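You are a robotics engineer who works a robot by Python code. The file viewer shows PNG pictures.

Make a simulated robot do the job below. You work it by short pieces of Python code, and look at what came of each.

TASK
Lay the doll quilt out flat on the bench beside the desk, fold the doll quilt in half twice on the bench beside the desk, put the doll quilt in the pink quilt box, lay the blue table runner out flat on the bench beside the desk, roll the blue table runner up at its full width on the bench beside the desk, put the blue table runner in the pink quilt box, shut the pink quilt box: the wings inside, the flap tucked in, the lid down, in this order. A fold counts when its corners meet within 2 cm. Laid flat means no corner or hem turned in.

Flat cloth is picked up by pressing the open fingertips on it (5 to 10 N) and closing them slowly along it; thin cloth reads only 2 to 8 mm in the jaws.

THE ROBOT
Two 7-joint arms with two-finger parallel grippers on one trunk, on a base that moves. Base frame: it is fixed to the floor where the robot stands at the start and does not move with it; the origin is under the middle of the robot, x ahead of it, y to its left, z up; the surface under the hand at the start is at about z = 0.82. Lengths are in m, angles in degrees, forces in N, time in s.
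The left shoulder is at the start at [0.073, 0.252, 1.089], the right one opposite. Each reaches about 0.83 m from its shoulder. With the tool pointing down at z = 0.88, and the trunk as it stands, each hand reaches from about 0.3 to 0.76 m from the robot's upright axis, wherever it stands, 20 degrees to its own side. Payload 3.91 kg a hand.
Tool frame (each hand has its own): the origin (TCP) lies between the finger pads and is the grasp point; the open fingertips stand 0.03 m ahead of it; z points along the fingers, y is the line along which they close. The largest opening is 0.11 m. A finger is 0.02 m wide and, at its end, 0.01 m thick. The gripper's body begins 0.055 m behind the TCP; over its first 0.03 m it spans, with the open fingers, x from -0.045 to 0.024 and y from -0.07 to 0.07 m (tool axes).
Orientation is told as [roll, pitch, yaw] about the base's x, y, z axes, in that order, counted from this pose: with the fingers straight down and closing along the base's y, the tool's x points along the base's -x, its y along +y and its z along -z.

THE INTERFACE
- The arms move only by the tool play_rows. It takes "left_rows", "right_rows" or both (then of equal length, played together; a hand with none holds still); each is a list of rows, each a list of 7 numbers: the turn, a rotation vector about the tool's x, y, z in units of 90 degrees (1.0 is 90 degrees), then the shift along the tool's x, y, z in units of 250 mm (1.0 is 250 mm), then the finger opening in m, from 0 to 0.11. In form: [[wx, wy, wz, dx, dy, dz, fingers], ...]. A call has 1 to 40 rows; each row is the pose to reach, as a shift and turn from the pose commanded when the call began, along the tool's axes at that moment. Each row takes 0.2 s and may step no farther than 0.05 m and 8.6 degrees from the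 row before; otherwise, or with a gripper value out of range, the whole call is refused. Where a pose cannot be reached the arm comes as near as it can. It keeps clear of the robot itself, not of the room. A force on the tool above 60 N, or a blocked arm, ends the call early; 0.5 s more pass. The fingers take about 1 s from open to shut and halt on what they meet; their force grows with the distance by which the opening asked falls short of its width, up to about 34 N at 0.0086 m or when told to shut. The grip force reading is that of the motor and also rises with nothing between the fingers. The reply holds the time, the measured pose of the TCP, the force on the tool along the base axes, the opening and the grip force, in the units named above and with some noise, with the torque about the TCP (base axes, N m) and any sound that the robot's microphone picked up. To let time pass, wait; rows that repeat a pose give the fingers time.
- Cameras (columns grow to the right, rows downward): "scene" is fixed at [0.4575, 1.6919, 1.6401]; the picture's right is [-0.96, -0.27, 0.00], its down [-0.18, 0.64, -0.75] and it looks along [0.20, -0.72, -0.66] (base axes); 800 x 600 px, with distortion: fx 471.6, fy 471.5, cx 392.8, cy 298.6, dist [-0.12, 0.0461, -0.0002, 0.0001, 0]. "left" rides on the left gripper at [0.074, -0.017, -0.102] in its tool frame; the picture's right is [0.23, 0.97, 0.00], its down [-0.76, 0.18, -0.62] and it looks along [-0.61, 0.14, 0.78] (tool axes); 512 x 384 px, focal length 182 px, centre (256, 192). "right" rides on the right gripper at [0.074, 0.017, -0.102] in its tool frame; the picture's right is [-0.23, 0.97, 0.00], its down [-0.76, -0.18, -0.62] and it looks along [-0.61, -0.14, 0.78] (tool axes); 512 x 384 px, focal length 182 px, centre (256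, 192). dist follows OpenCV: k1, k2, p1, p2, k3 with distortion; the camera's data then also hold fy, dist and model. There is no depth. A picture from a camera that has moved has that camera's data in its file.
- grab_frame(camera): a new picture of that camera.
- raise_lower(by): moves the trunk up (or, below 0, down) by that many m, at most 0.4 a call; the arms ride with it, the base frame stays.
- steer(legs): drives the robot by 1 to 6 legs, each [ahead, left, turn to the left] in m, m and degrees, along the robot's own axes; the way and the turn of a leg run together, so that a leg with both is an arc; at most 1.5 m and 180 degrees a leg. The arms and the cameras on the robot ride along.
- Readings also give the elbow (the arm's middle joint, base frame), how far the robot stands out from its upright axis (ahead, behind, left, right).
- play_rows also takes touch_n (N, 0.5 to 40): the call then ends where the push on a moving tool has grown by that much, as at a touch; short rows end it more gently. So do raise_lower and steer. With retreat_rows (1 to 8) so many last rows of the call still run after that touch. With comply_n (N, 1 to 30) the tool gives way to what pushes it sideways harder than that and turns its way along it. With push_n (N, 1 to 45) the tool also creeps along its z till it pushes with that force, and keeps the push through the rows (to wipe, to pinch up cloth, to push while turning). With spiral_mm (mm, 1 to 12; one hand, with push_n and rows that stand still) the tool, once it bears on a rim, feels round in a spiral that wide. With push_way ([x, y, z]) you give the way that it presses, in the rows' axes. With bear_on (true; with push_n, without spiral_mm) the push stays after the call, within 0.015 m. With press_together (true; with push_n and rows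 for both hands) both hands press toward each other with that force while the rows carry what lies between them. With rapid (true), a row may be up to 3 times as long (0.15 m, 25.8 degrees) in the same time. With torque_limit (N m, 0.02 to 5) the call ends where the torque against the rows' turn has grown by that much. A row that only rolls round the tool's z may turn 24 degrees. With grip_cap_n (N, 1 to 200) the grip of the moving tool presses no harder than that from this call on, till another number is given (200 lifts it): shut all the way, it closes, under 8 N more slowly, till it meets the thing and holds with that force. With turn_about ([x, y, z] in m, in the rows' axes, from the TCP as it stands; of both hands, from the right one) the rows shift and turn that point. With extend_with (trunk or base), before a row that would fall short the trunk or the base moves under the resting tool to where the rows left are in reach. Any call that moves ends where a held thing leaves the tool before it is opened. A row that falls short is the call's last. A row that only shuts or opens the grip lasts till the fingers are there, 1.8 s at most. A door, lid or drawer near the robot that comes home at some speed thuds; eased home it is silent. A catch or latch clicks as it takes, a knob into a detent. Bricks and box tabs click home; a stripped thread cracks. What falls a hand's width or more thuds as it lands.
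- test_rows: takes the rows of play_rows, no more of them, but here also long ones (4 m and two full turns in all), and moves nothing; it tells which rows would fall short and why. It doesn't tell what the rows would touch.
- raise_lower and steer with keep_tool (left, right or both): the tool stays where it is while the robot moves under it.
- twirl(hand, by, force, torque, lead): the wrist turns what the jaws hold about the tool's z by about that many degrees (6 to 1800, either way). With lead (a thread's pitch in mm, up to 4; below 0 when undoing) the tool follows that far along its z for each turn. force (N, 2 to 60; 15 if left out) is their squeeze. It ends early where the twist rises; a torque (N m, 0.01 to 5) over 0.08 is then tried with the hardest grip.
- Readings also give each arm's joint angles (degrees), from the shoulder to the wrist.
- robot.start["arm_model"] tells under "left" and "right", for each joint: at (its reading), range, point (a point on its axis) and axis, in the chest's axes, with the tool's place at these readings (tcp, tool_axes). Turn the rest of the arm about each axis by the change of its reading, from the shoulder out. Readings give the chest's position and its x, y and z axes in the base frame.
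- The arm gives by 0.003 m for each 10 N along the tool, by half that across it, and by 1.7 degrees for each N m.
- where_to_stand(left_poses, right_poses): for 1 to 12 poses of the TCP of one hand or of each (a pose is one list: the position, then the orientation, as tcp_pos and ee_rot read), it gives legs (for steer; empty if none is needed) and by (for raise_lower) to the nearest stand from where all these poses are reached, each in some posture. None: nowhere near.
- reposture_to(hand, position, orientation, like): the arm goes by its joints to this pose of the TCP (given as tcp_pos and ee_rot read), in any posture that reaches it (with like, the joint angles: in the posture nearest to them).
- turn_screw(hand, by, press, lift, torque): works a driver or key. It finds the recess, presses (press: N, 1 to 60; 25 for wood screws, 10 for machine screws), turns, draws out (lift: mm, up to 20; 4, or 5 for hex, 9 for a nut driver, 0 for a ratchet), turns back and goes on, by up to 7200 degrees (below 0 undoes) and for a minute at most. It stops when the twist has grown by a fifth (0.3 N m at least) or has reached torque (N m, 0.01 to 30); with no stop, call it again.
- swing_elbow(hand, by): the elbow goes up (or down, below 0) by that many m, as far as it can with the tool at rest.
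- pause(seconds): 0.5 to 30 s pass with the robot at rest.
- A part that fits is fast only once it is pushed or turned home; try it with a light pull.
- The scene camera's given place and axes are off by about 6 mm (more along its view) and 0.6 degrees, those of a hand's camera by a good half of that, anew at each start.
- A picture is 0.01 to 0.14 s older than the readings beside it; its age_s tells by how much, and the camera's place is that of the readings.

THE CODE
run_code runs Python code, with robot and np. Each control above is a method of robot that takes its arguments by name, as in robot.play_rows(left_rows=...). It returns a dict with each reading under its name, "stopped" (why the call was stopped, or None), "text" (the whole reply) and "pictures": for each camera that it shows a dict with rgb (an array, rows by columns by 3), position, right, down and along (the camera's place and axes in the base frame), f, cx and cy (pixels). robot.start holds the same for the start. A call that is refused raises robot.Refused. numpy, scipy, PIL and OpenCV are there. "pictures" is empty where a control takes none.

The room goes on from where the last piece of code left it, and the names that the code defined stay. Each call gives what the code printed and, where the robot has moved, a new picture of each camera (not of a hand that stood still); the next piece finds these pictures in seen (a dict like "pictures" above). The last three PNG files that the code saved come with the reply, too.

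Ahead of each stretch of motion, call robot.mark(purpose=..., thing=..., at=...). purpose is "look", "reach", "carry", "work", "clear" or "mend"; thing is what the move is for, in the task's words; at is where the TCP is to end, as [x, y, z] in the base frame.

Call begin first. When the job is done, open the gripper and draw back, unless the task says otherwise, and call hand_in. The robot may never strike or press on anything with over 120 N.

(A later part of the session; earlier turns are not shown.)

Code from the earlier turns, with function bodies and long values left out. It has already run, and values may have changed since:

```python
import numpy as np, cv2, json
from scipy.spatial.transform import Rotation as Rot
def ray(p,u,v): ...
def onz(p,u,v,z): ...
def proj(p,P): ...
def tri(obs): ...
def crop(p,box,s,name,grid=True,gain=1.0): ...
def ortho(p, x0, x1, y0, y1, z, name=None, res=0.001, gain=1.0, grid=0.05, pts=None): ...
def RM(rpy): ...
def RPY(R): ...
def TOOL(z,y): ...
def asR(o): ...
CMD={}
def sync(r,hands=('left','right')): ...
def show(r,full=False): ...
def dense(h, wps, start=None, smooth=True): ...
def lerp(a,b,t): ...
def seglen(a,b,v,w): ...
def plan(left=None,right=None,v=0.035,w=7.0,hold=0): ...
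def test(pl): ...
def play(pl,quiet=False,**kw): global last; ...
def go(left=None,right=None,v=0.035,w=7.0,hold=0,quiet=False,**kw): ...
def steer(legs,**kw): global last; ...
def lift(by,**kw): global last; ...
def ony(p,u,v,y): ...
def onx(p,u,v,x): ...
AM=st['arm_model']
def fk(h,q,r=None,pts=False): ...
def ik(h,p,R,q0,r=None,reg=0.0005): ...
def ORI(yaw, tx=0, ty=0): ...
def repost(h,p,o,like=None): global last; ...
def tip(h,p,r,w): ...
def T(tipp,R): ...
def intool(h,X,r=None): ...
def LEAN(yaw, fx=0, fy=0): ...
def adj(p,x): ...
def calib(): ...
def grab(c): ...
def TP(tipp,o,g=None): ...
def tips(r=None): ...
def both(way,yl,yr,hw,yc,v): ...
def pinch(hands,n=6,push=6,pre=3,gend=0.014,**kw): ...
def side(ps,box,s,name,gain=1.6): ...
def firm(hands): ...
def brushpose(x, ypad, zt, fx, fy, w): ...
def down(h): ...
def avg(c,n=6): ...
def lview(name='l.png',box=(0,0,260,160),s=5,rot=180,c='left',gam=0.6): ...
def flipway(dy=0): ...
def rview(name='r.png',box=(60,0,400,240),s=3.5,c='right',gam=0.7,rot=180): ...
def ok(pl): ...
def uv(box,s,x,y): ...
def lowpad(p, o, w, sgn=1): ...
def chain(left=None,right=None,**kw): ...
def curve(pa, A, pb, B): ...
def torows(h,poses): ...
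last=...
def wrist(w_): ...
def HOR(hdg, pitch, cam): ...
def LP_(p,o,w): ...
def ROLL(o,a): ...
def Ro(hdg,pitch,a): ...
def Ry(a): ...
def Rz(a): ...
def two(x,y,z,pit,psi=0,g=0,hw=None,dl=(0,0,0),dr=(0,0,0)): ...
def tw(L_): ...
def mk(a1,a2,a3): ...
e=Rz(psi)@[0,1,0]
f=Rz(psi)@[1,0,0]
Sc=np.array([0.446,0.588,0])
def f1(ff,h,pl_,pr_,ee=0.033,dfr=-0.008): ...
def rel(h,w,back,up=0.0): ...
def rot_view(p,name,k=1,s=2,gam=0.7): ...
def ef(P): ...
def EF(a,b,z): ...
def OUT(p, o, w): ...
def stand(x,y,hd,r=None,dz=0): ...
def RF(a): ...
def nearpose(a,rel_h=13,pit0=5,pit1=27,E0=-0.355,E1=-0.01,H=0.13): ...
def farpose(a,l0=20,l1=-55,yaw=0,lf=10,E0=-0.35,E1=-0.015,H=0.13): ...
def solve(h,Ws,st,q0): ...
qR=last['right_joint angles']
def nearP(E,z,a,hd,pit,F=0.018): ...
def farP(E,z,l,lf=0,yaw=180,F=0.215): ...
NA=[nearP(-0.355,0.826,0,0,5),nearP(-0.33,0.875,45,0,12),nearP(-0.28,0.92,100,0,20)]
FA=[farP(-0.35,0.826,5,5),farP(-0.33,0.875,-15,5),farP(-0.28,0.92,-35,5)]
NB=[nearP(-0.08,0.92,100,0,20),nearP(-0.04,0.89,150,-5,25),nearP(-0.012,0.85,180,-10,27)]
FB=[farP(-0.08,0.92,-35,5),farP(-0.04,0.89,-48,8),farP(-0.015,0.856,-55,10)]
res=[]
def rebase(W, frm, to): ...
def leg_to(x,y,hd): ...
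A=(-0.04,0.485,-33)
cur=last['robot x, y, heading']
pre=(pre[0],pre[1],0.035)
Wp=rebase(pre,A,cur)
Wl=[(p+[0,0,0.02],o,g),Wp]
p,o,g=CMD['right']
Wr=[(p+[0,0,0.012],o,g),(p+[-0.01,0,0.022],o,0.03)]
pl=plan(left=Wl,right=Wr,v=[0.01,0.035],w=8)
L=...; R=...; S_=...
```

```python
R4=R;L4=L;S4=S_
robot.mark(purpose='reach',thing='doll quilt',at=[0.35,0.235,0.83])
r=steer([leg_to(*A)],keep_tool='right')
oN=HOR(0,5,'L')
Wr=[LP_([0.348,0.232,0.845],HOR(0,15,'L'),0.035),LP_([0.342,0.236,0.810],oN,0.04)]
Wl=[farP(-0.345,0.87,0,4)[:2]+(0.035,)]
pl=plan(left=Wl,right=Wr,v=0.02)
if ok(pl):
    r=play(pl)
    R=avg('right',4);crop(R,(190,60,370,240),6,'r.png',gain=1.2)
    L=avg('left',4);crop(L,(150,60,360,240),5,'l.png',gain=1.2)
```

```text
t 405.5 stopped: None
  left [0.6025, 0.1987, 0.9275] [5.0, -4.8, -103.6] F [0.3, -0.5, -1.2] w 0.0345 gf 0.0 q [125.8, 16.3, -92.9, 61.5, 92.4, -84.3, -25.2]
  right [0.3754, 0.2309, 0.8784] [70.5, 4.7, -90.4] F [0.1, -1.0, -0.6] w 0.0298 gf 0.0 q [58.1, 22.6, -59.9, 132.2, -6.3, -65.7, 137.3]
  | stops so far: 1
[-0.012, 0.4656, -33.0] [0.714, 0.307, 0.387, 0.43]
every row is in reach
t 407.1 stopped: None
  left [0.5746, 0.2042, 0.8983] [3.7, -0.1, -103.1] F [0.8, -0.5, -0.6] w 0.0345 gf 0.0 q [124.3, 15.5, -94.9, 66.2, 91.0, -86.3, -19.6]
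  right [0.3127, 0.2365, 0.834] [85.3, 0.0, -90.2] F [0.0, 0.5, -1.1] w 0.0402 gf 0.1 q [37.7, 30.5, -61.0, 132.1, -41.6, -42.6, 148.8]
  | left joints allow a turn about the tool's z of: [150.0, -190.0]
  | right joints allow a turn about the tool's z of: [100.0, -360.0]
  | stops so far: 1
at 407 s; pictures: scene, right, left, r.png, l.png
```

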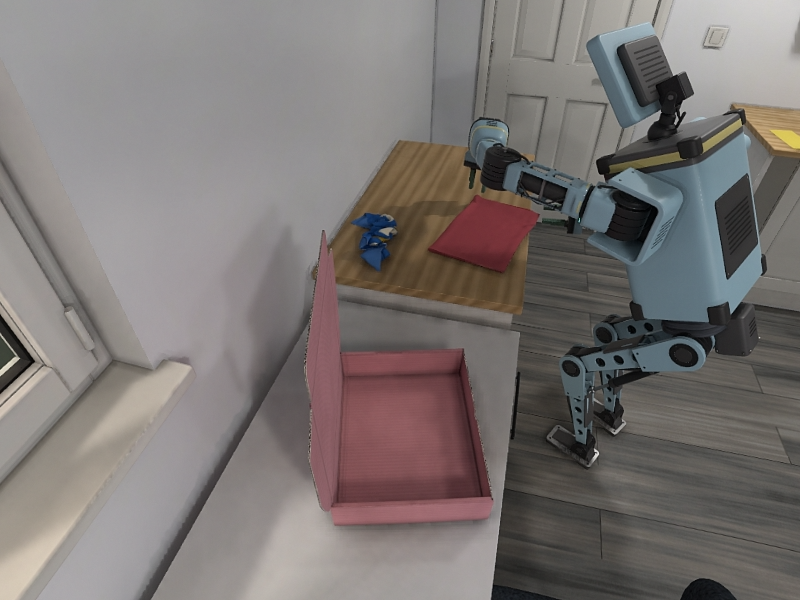

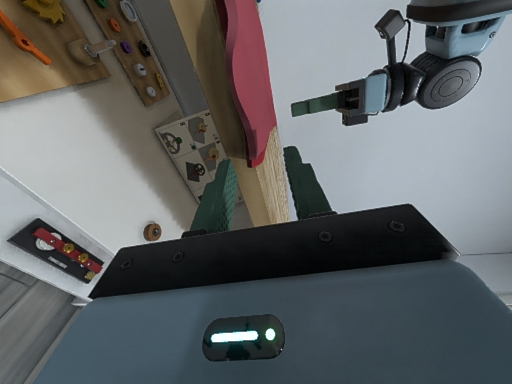

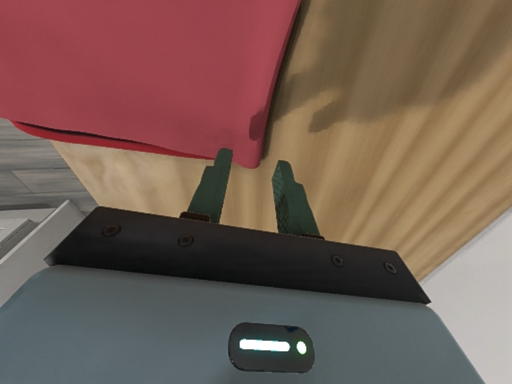

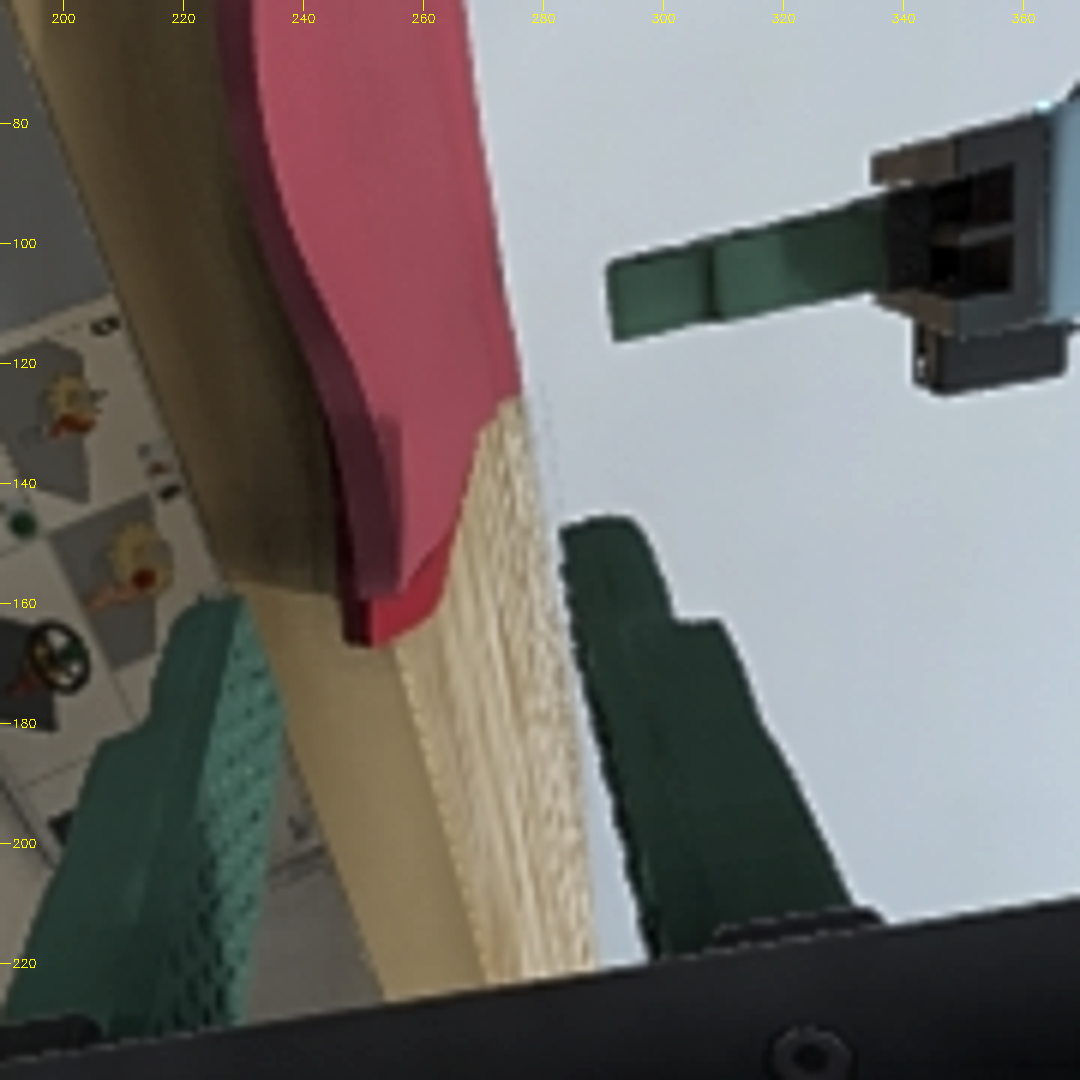

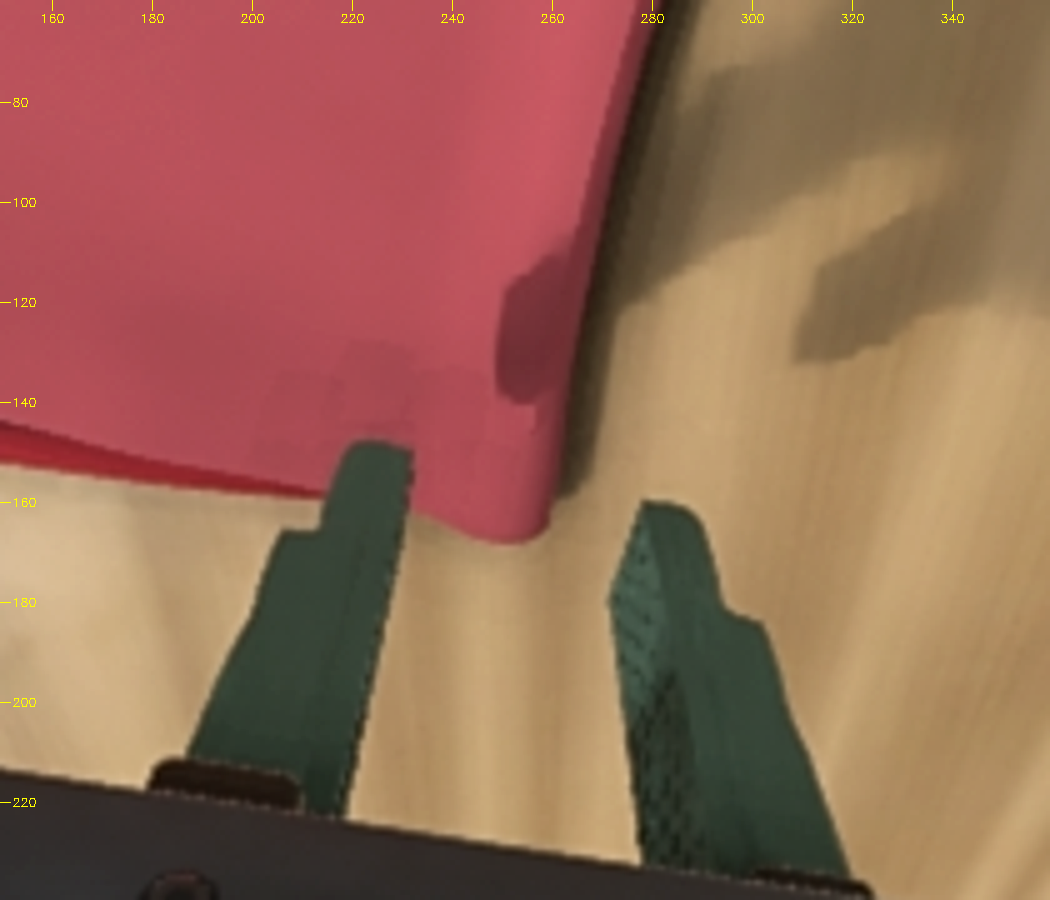

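```python
def leg_to(x,y,hd):
    bx,by,bh=last['robot x, y, heading'];t=hd-bh;k=1 if abs(t)<1e-3 else np.radians(t/2)/np.sin(np.radians(t/2))
    d=Rz(-bh-t/2)@[x-bx,y-by,0]*k;return [float(d[0]),float(d[1]),float(t)]
R5=R;L5=L
for nm,ob in [('Ktop',[(R4,184.5,203),(R5,255.5,158)]),('Kbot',[(R4,178.5,202),(R5,249.5,158.5)]),('Itop',[(R4,194,206.3),(R5,251.5,167)]),('creaseR',[(R4,282.5,135),(R5,276,125.5),(L5,252,167)])]:
    P,er=tri(ob);print(nm,P.round(4),ef(P),er)
crop(L,(0,90,130,170),8,'l.png',gain=1.2)
for px in[(261,150),(265,120),(272,80),(252,167),(259,163)]:
    P=onz(L5,*px,0.829);print(px,P.round(4),ef(P))
ortho(L5,0.33,0.65,0.15,0.35,0.832,'o.png',res=0.0004,gain=1.2,grid=0.02);
```

```text
Ktop [0.3544 0.2358 0.8291] [-0.3639 -0.0081] [0.0001, 0.0001]
Kbot [0.3544 0.2365 0.8237] [-0.3631 -0.0083] [0.0004, 0.0004]
Itop [0.3654 0.2212 0.8205] [-0.3755  0.0059] [0.0003, 0.0003]
creaseR [0.5736 0.1837 0.8406] [-0.3641  0.2172] [0.0015, 0.0013, 0.0005]
(261, 150) [0.5832 0.1961 0.829 ] [-0.3498  0.2237]
(265, 120) [0.5863 0.2261 0.829 ] [-0.3199  0.2198]
(272, 80) [0.591  0.2578 0.829 ] [-0.288   0.2171]
(252, 167) [0.5737 0.1762 0.829 ] [-0.3714  0.219 ]
(259, 163) [0.5813 0.1809 0.829 ] [-0.365   0.2253]
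at 407 s; pictures: l.png, o.png
```

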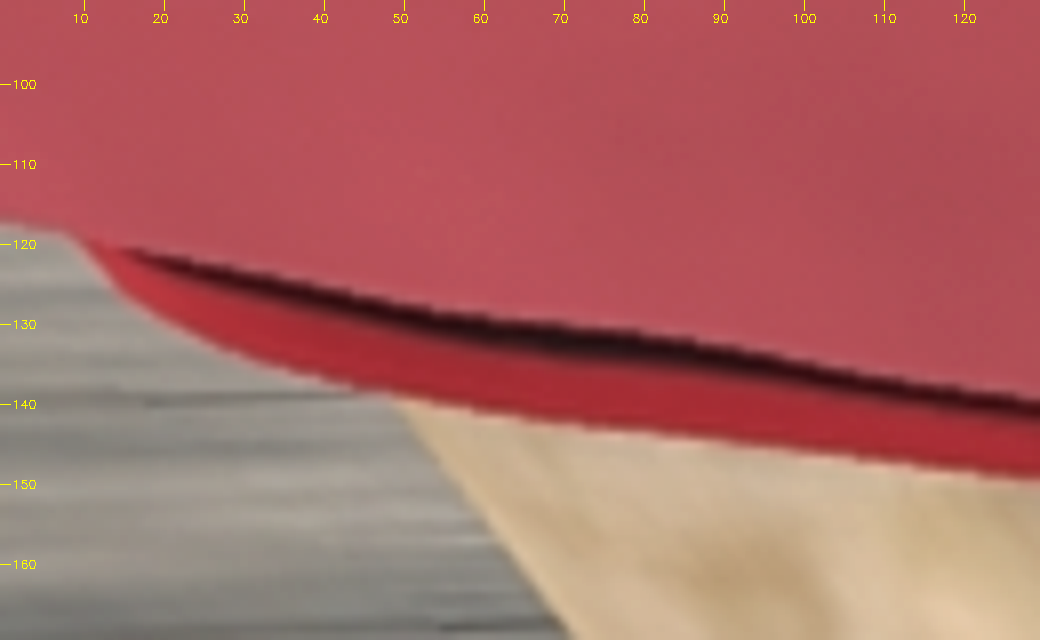

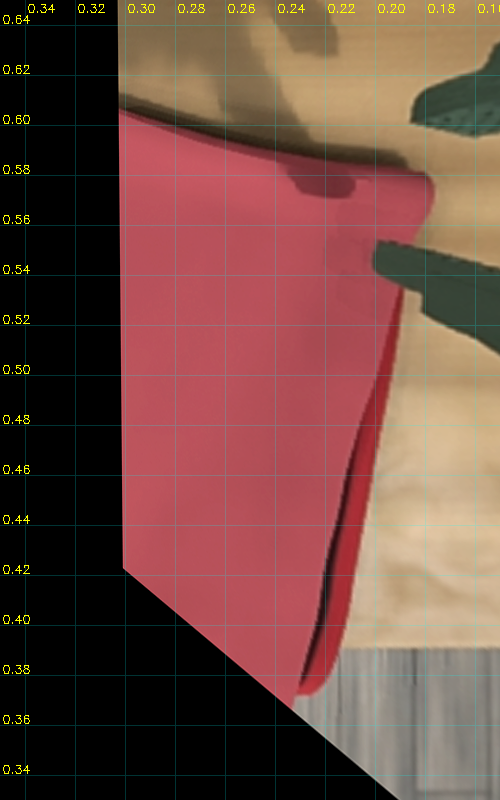

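```python
for p_,px in[(R5,(256,168)),(R5,(270.5,221)),(R4,(195.5,207)),(R4,(202,215)),(L5,(49,139)),(L5,(71,169))]: print(onz(p_,*px,0.8204).round(4))
print(last['left_tcp_pos'],CMD['left'][0],last['right_tcp_pos'],CMD['right'][0])
for px in[(262,158),(264,149)]:
    P=onz(R5,*px,0.827);print(P.round(4),ef(P))
for px,z in[((30,133),.824),((50,139),.827),((90,144),.827),((20,121),.831),((50,128),.833),((90,132),.833)]:
    P=onz(L5,*px,z);print(px,P.round(4),ef(P))
```

```text
[0.3846 0.2074 0.8204]
[0.3849 0.1182 0.8204]
[0.3664 0.2198 0.8204]
[0.3671 0.209  0.8204]
[0.3793 0.2095 0.8204]
[0.3787 0.1757 0.8204]
[0.5746, 0.2042, 0.8983] [0.5738 0.2033 0.8999] [0.3127, 0.2365, 0.834] [0.3139 0.236  0.8325]
[0.3997 0.2103 0.827 ] [-0.3782  0.0419]
[0.431 0.206 0.827] [-0.3752  0.0733]
(30, 133) [0.3708 0.217  0.824 ] [-0.3784  0.0121]
(50, 139) [0.3871 0.2121 0.827 ] [-0.3793  0.0292]
(90, 144) [0.4194 0.2063 0.827 ] [-0.3776  0.0619]
(20, 121) [0.3784 0.2299 0.831 ] [-0.364   0.0166]
(50, 128) [0.4    0.2242 0.833 ] [-0.3646  0.039 ]
(90, 132) [0.4307 0.22   0.833 ] [-0.3616  0.0698]
at 407 s; pictures: none, as the robot has not moved
```

```python
oI=HOR(-13.3,2,'L')
Wr=[LP_(EF(-0.378,-0.005,0.808),oI,0.03),LP_(EF(-0.378,0.0175,0.809),oI,0.03)]
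Wl=[farP(-0.351,0.85,0,0,F=0.210)[:2]+(0.035,),farP(-0.351,0.838,0,0,F=0.210)[:2]+(0.035,)]
pl=plan(left=Wl,right=Wr,v=[0.012,0.007])
if ok(pl):
    robot.mark(purpose='reach',thing='doll quilt',at=[float(x) for x in Wr[-1][0]])
    r=play(pl)
    R=avg('right',4);crop(R,(200,100,320,220),8,'r.png',gain=1.3)
    L=avg('left',4);crop(L,(150,60,360,240),5,'l.png',gain=1.2);crop(L,(0,90,130,190),8,'l2.png',gain=1.2)
```

```text
every row is in reach
t 408.8 stopped: None
  left [0.5696, 0.1977, 0.8678] [0.1, 0.2, -103.2] F [0.2, 0.5, 0.1] w 0.0345 gf 0.0 q [120.7, 13.3, -94.6, 61.4, 91.8, -85.8, -22.1]
  right [0.3457, 0.2229, 0.8252] [88.1, 0.1, -103.4] F [-1.1, 0.7, -0.1] w 0.0297 gf 0.1 q [35.0, 19.4, -57.9, 123.4, -55.2, -47.7, 153.0]
  | left joints allow a turn about the tool's z of: [150.0, -190.0]
  | right joints allow a turn about the tool's z of: [50.0, -360.0]
  | stops so far: 1
at 409 s; pictures: scene, right, left, r.png, l.png, l2.png
```

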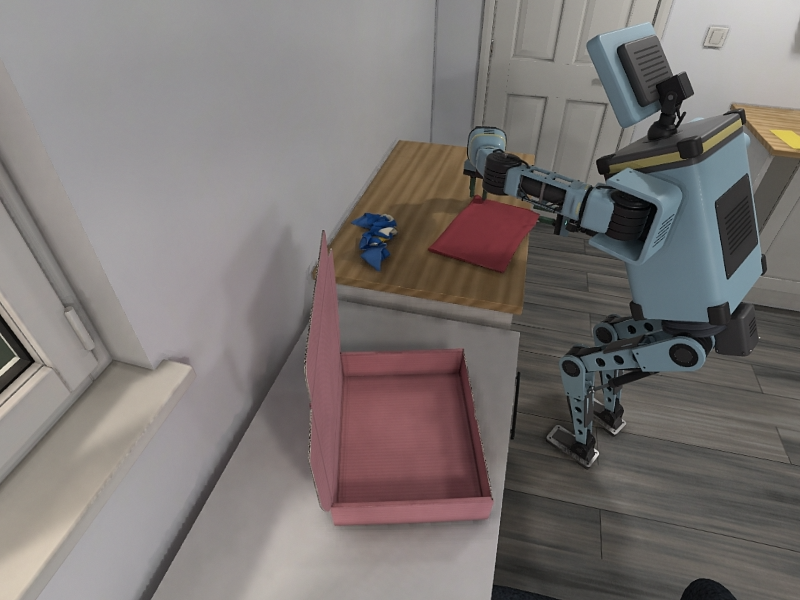

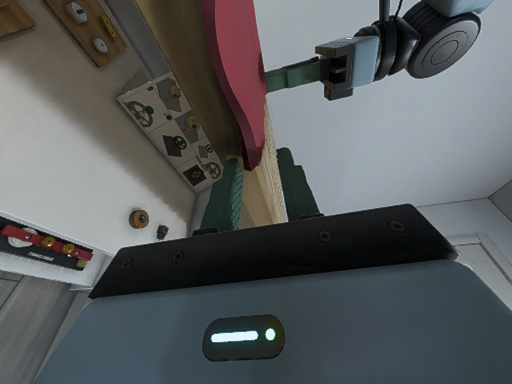

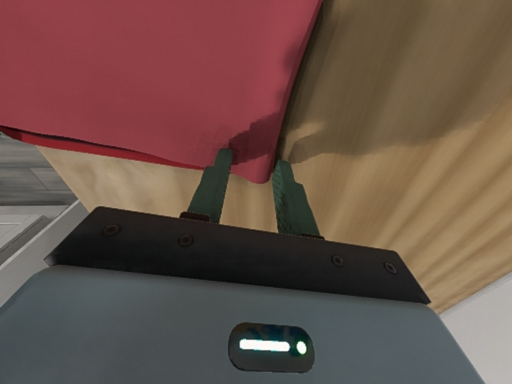

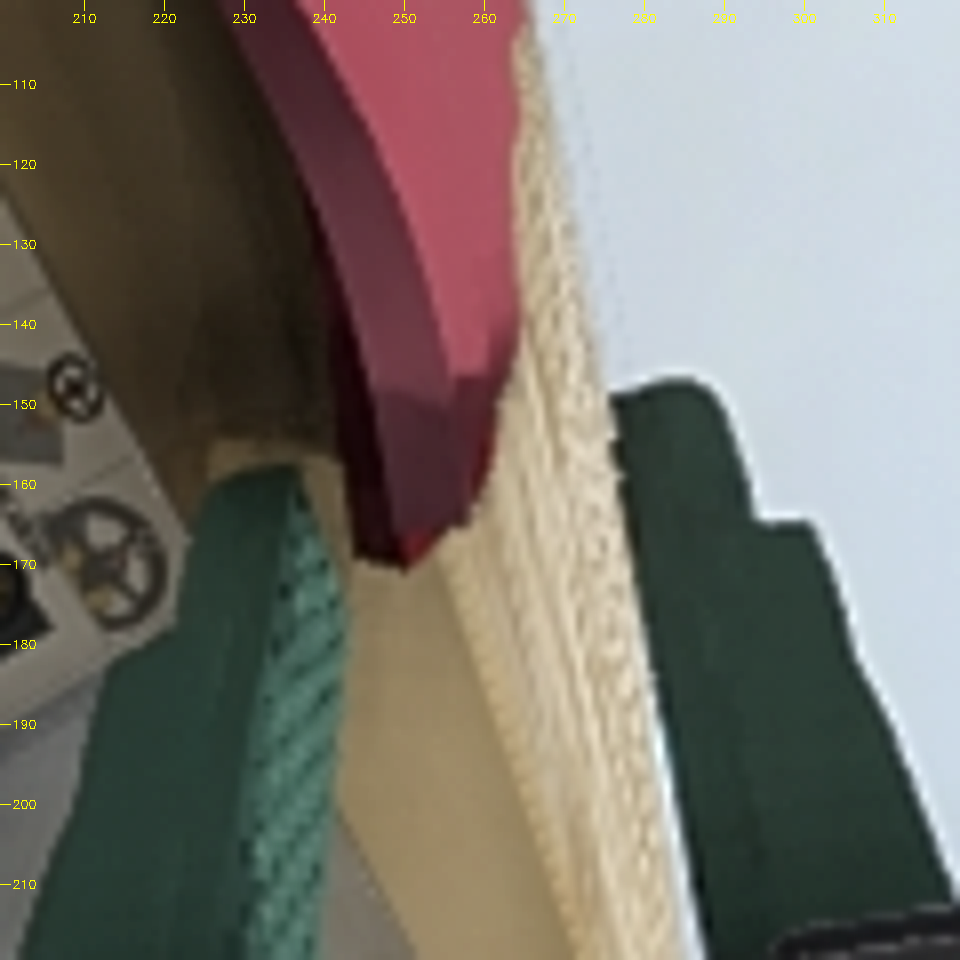

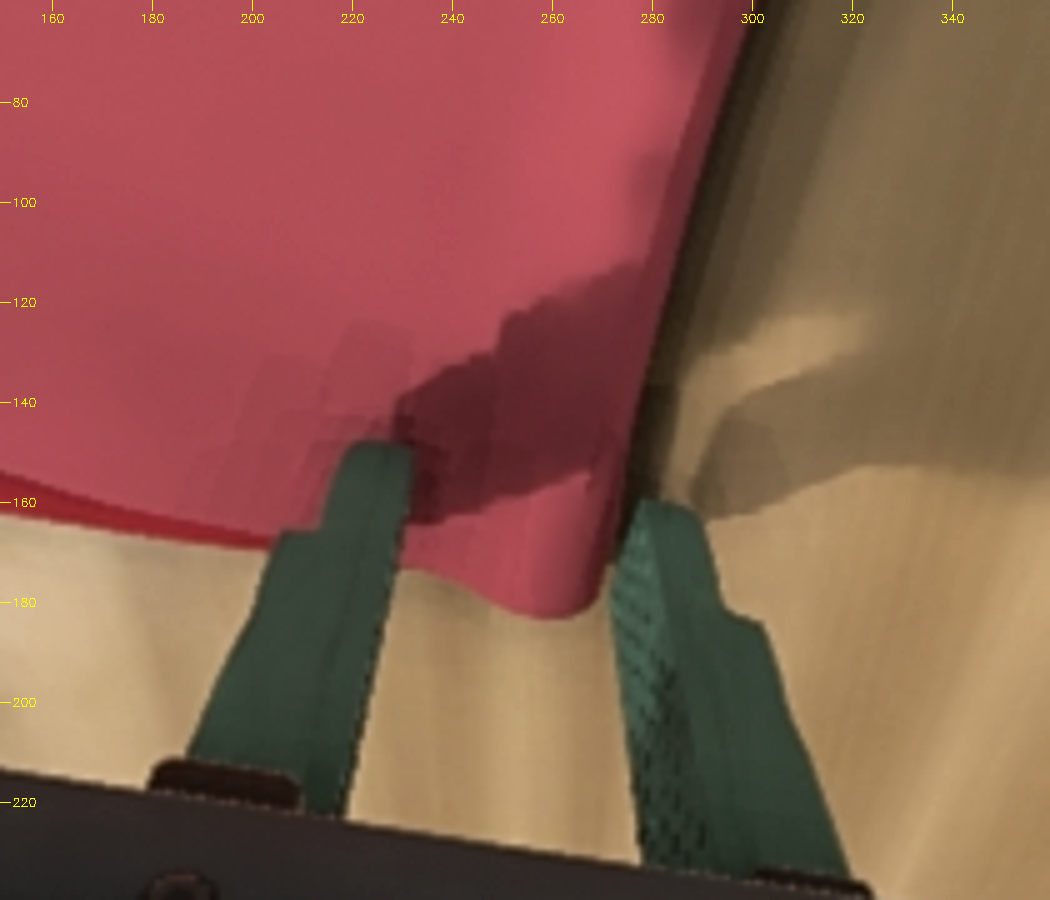

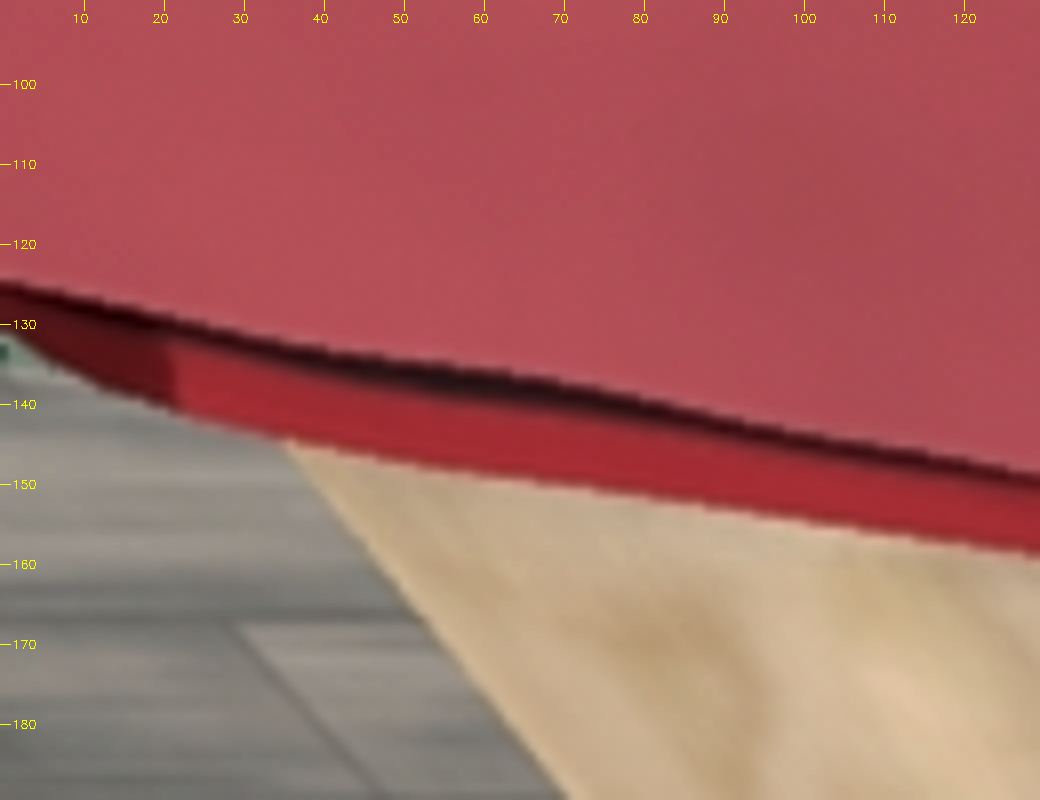

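```python
R6=R
for nm,ob in [('Ktop',[(R4,184.5,203),(R5,255.5,158),(R6,258,165)]),('Kbot',[(R4,178.5,202),(R5,249.5,158.5),(R6,250,167.5)]),('Itop',[(R4,194,206.3),(R5,251.5,167),(R6,250,171)]),('Ibot',[(R5,247,166.5),(R6,243.8,169)])]:
    P,er=tri(ob);print(nm,P.round(4),ef(P),er)
def fingerpts(h,r=None):
    r=r or last;p=np.array(r[h+'_tcp_pos']);o=RM(r[h+'_ee_rot']);w=r[h+'_gripper_width']
    return {(sx,sy):p+o@[0.01*sx,sy*w/2,0.03] for sx in(1,-1) for sy in(1,-1)}
for k,P in fingerpts('right').items(): print(k,P.round(4),ef(P),proj(R6,P).round(1))
```

```text
Ktop [0.3541 0.2359 0.8295] [-0.3638 -0.0085] [0.0003, 0.0003, 0.0003]
Kbot [0.3536 0.2365 0.8241] [-0.3633 -0.0091] [0.0009, 0.0001, 0.0009]
Itop [0.3653 0.221  0.8204] [-0.3757  0.0059] [0.0004, 0.0002, 0.0004]
Ibot [0.3698 0.2196 0.8149] [-0.376   0.0106] [0.0002, 0.0002]
(1, 1) [0.3777 0.2255 0.8391] [-0.3685  0.0169] [[271.5 151.3]]
(1, -1) [0.3767 0.2258 0.8094] [-0.3684  0.0159] [[235.5 158.9]]
(-1, 1) [0.373  0.2061 0.839 ] [-0.3885  0.0168] [[275.6 172.2]]
(-1, -1) [0.3721 0.2064 0.8093] [-0.3884  0.0159] [[242.2 178.7]]
at 409 s; pictures: none, as the robot has not moved
```

```python
robot.mark(purpose='work',thing='doll quilt',at=[float(x) for x in CMD['right'][0]+[-0.012,0.003,-0.005]])
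h='left';p,o,g=CMD[h];r=play({h:[(p+[0,0,-0.003],o,g),(p+[0,0,-0.006],o,g)]+[(p+[0,0,-0.008],o,g)]*5},push_n=3,bear_on=True)
W=[LP_(EF(-0.378,0.0205,0.813),oI,0.022),LP_(EF(-0.378,0.0195,0.817),oI,0.012),LP_(EF(-0.378,0.019,0.819),oI,0.005)]
W.append((W[-1][0]+[0,0,-0.001],oI,0.0))
r=play({'right':W+[W[-1]]})
R=avg('right',4);crop(R,(200,100,320,220),8,'r.png',gain=1.3)
L=avg('left',4);crop(L,(150,60,360,240),5,'l.png',gain=1.2)
```

```text
t 410.3 stopped: None
  left [0.5705, 0.1975, 0.8578] [0.0, 0.1, -103.2] F [0.2, -0.1, 3.0] w 0.0345 gf 0.0 q [119.7, 13.2, -94.6, 61.1, 91.2, -85.1, -22.2]
  right [0.3455, 0.2231, 0.8251] [88.1, 0.1, -103.4] F [0.5, 0.3, -0.1] w 0.0297 gf 0.1 q [35.0, 19.4, -58.0, 123.4, -55.2, -47.8, 153.0]
  | left joints allow a turn about the tool's z of: [150.0, -190.0]
  | stops so far: 1
t 411.4 stopped: None
  left [0.5704, 0.1975, 0.8579] [0.1, 0.1, -103.2] F [0.6, -0.4, 3.3] w 0.0345 gf 0.1 q [119.7, 13.2, -94.6, 61.1, 91.2, -85.1, -22.2]
  right [0.3479, 0.222, 0.8233] [88.3, 0.1, -103.4] F [0.0, 0.5, 0.7] w 0.0027 gf 27.7 q [34.8, 19.3, -57.8, 122.8, -55.8, -47.2, 153.5]
  | right joints allow a turn about the tool's z of: [50.0, -360.0]
  | stops so far: 1
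at 411 s; pictures: scene, right, left, r.png, l.png
```

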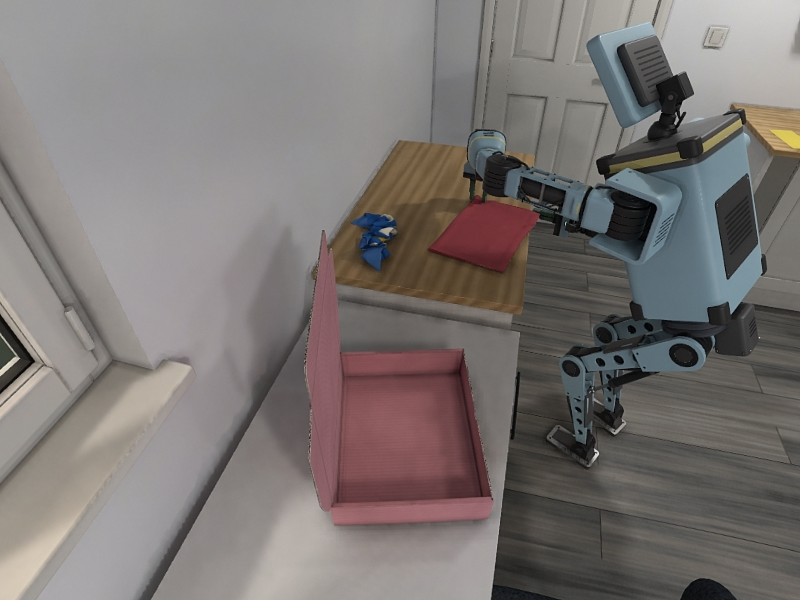

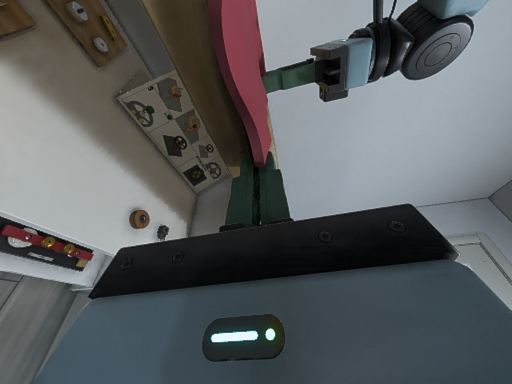

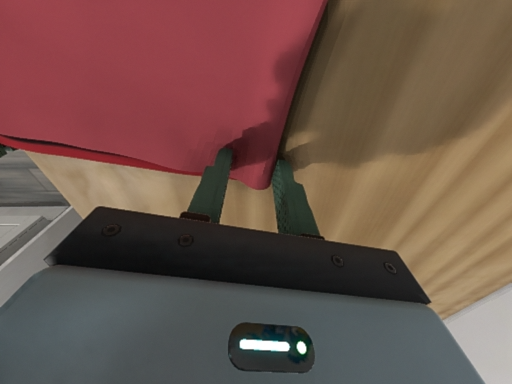

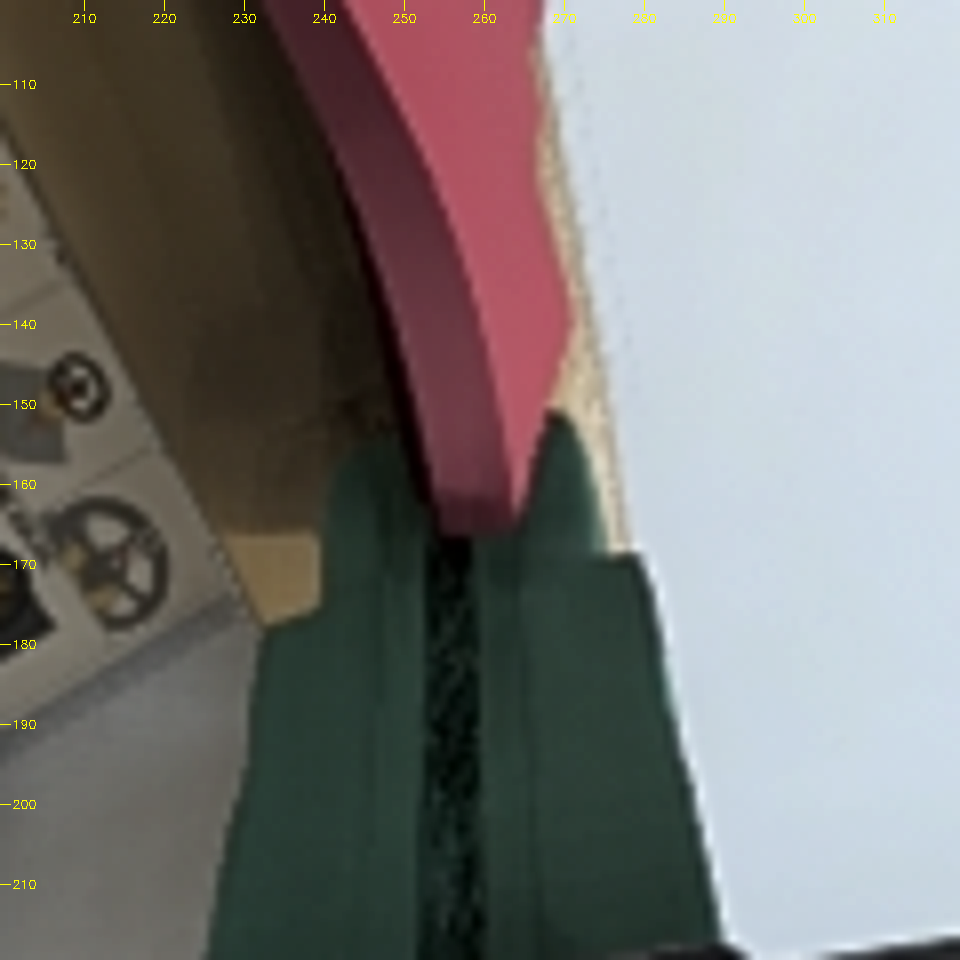

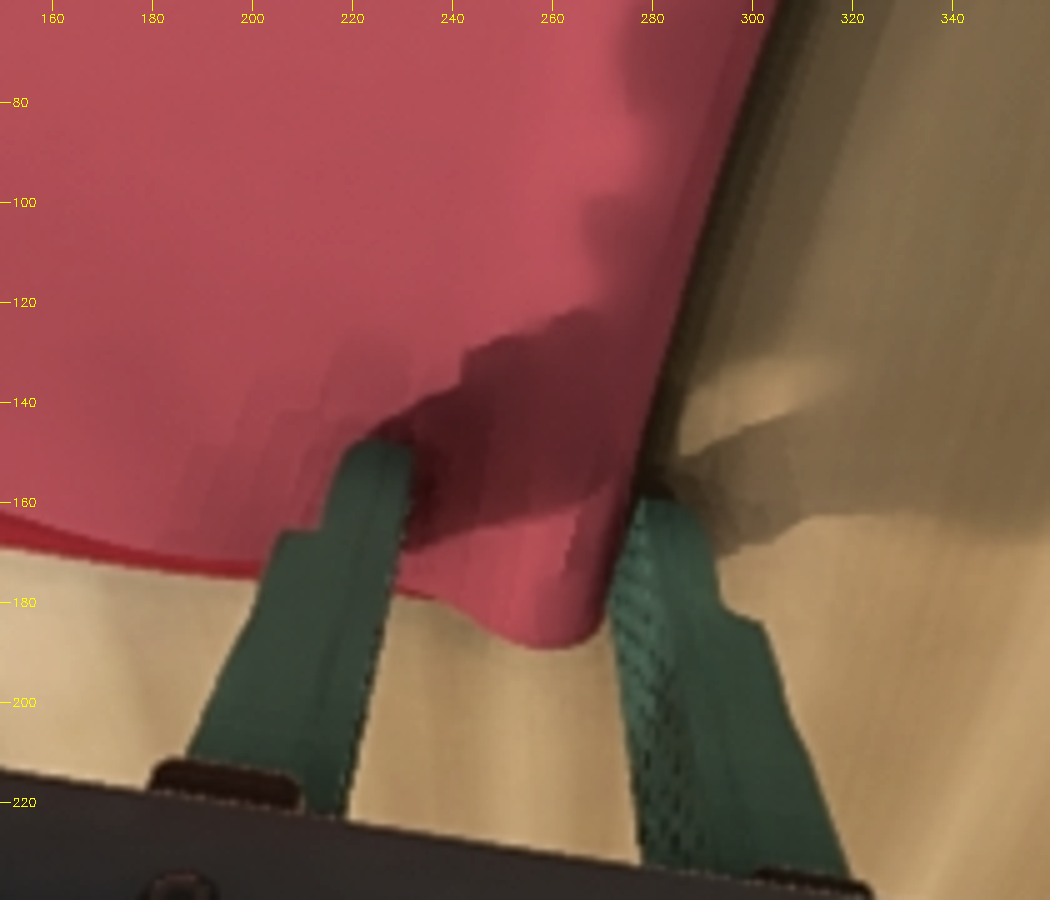

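```python
R7=R
h='right';p,o,g=CMD[h];d=-0.014*np.array(f)+0.001*np.array(e)+[0,0,0.001]
r=play({h:[(p+d*(k+1)/5,o,0.0) for k in range(5)]})
R=avg('right',4);crop(R,(200,60,320,220),7,'r.png',gain=1.3)
L=avg('left',4);crop(L,(0,40,360,240),3,'l.png',gain=1.2)
S_=avg('scene',4);crop(S_,(400,170,560,290),7,'sc.png')
```

```text
t 412.7 stopped: None
  left [0.5686, 0.199, 0.8573] [-0.2, 0.1, -103.1] F [-2.3, 0.3, 3.8] w 0.035 gf 1.1 q [119.6, 13.2, -94.6, 61.2, 91.4, -85.1, -22.2]
  right [0.3349, 0.2258, 0.821] [88.3, 0.0, -103.4] F [3.5, -0.3, 0.6] w 0.0027 gf 33.7 q [33.4, 20.2, -58.6, 124.3, -57.5, -47.9, 154.1]
  | right joints allow a turn about the tool's z of: [50.0, -360.0]
  | stops so far: 1
at 413 s; pictures: scene, right, r.png, l.png, sc.png
```

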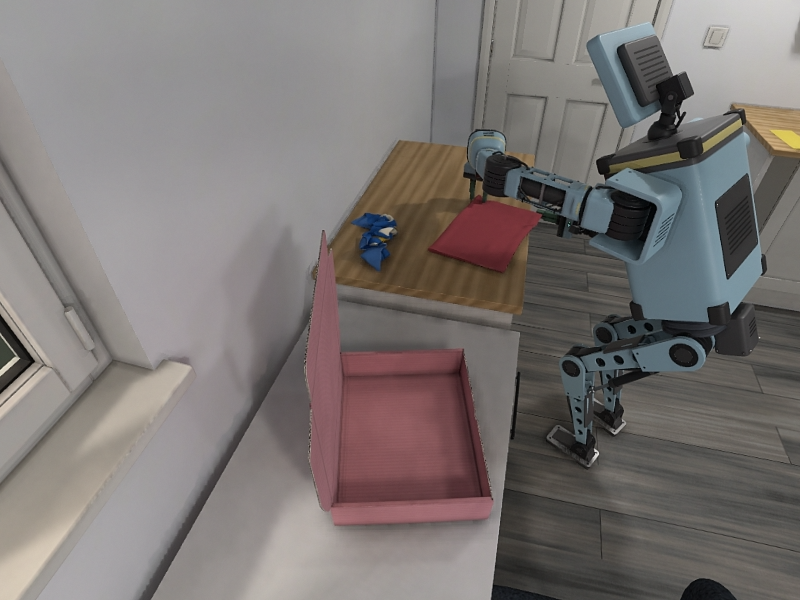

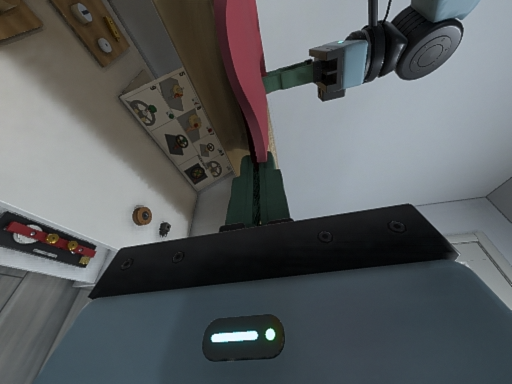

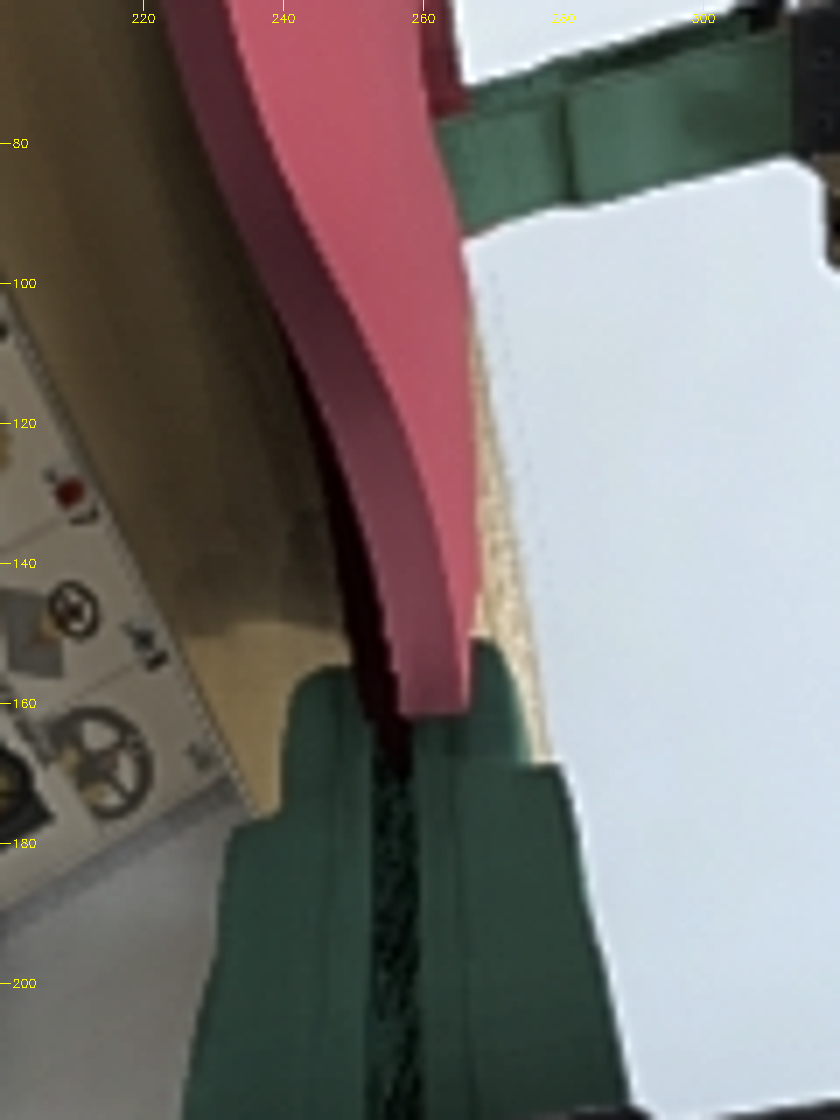

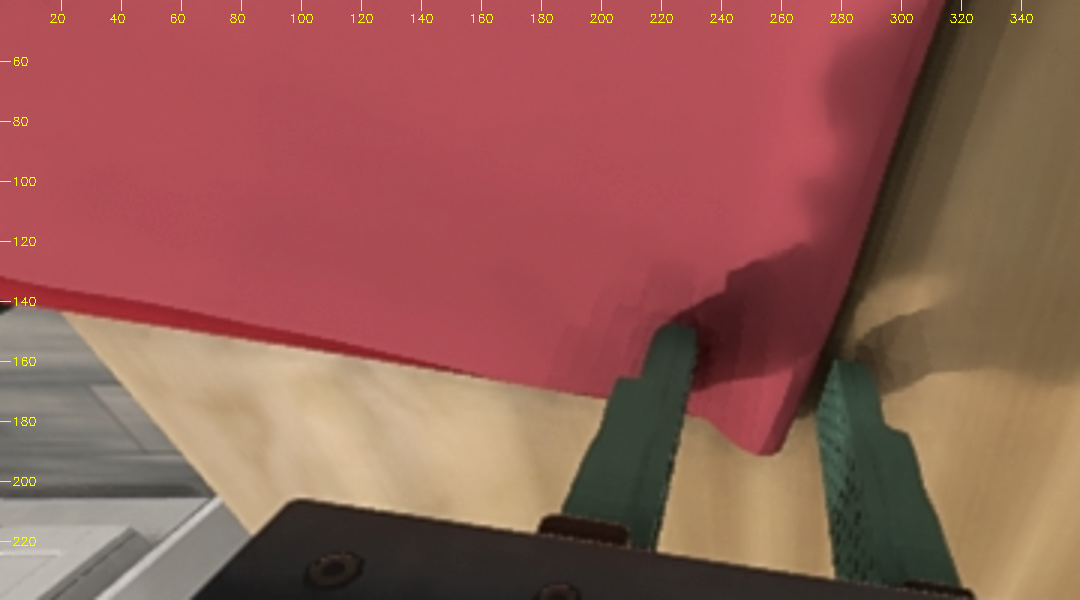

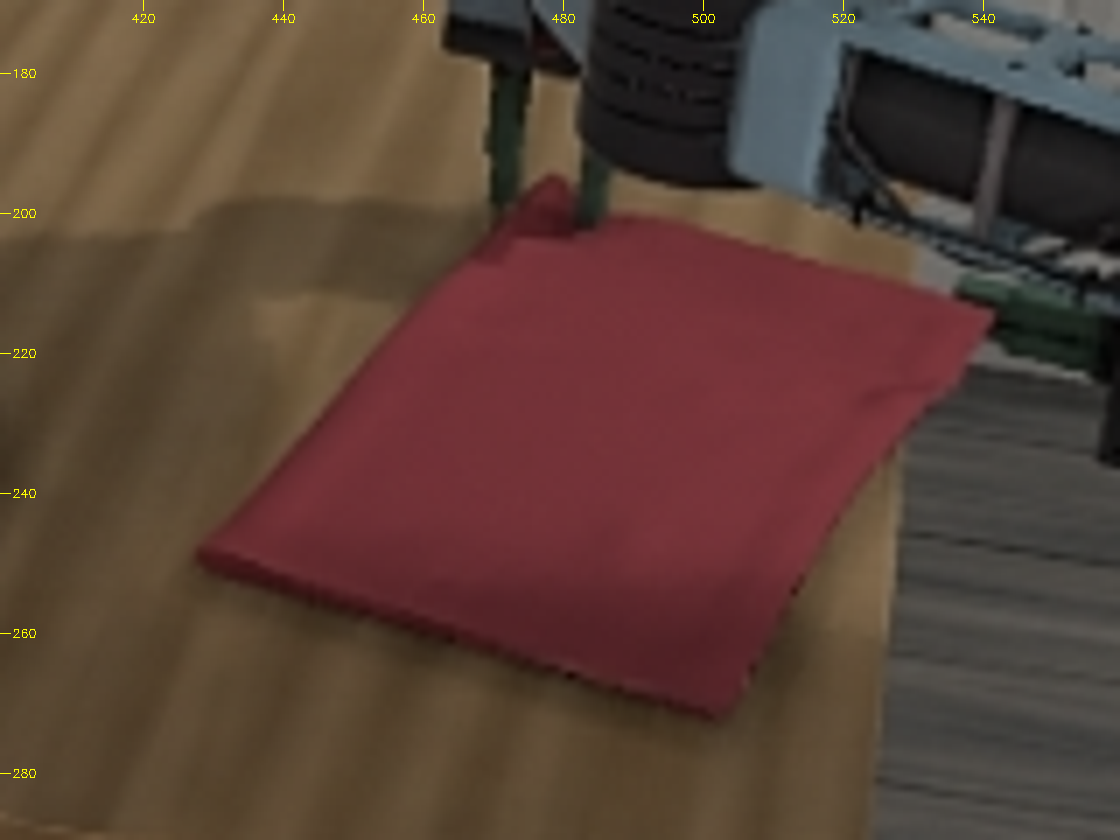

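```python
R8=R
def one(p,u,v,E):
    o,d=ray(p,u,v);t=(E-(o-Sc)@e)/(d@e);P=o+d*t;return P
for p_,px in[(R7,(263.5,165.5)),(R7,(254.5,166)),(R8,(266,161)),(R8,(256.5,161.5))]:
    for E in(-0.3635,-0.365):
        P=one(p_,*px,E);print(px,P.round(4),ef(P))
print(tri([(R8,266,161),(S_,541.5,214)]),tri([(R5,255.5,158),(S4,538.5,214.5)]))
print({k:ef(P) for k,P in fingerpts('right').items()})
print('lower hem at finger side',ef(one(R8,255.5,170,-0.3675)))
```

```text
(263.5, 165.5) [0.3532 0.2364 0.8312] [-0.3635 -0.0094]
(263.5, 165.5) [0.3554 0.2344 0.8309] [-0.365  -0.0068]
(254.5, 166) [0.3547 0.2361 0.8251] [-0.3635 -0.0079]
(254.5, 166) [0.3569 0.234  0.8246] [-0.365  -0.0053]
(266, 161) [0.3475 0.2378 0.8327] [-0.3635 -0.0153]
(266, 161) [0.3498 0.2357 0.8324] [-0.365  -0.0126]
(256.5, 161.5) [0.3492 0.2374 0.8259] [-0.3635 -0.0135]
(256.5, 161.5) [0.3516 0.2353 0.8255] [-0.365  -0.0107]
(array([0.3476, 0.2385, 0.8317]), [0.0011, 0.0011]) (array([0.357 , 0.2352, 0.8271]), [0.0017, 0.0017])
{(1, 1): array([-0.3681,  0.0052]), (1, -1): array([-0.3681,  0.0052]), (-1, 1): array([-0.3881,  0.0052]), (-1, -1): array([-0.3881,  0.0051])}
lower hem at finger side [-0.3675 -0.0178]
at 413 s; pictures: none, as the robot has not moved
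```

```python
h='right';p,o,g=CMD[h];d=-0.006*np.array(f)+0.001*np.array(e)
r=play({h:[(p+d*(k+1)/3,o,0.0) for k in range(3)]},quiet=True);print(r['right_force'],r['left_force'])
R9=avg('right',4);crop(R9,(200,60,320,220),7,'r0.png',gain=1.3)
p,o,g=CMD[h];t=p+0.03*o[:,2];print(ef(t),t)
W=[LP_(t+0.002*np.array(f)+[0,0,-0.0015],o,0.012),LP_(t+0.002*np.array(f)+[0,0,-0.003],o,0.028)]
r=play({h:W+[W[-1]]})
R=avg('right',4);crop(R,(200,60,320,220),7,'r.png',gain=1.3)
L=avg('left',4);crop(L,(0,40,360,240),3,'l.png',gain=1.2)
```

```text
[3.7, 0.3, 0.0] [-2.3, -0.2, 2.9]
[-0.376  -0.0009] [0.3586 0.2223 0.8215]
t 415.1 stopped: None
  left [0.5687, 0.1989, 0.8574] [-0.1, 0.1, -103.1] F [-2.0, 0.2, 3.6] w 0.0348 gf 0.7 q [119.6, 13.2, -94.6, 61.1, 91.3, -85.1, -22.2]
  right [0.333, 0.2282, 0.833] [88.3, 0.0, -103.4] F [0.6, -0.2, -0.7] w 0.0275 gf 0.1 q [33.3, 20.1, -58.5, 126.4, -55.9, -48.9, 151.6]
  | right joints allow a turn about the tool's z of: [50.0, -360.0]
  | stops so far: 1
at 415 s; pictures: scene, right, r0.png, r.png, l.png
```

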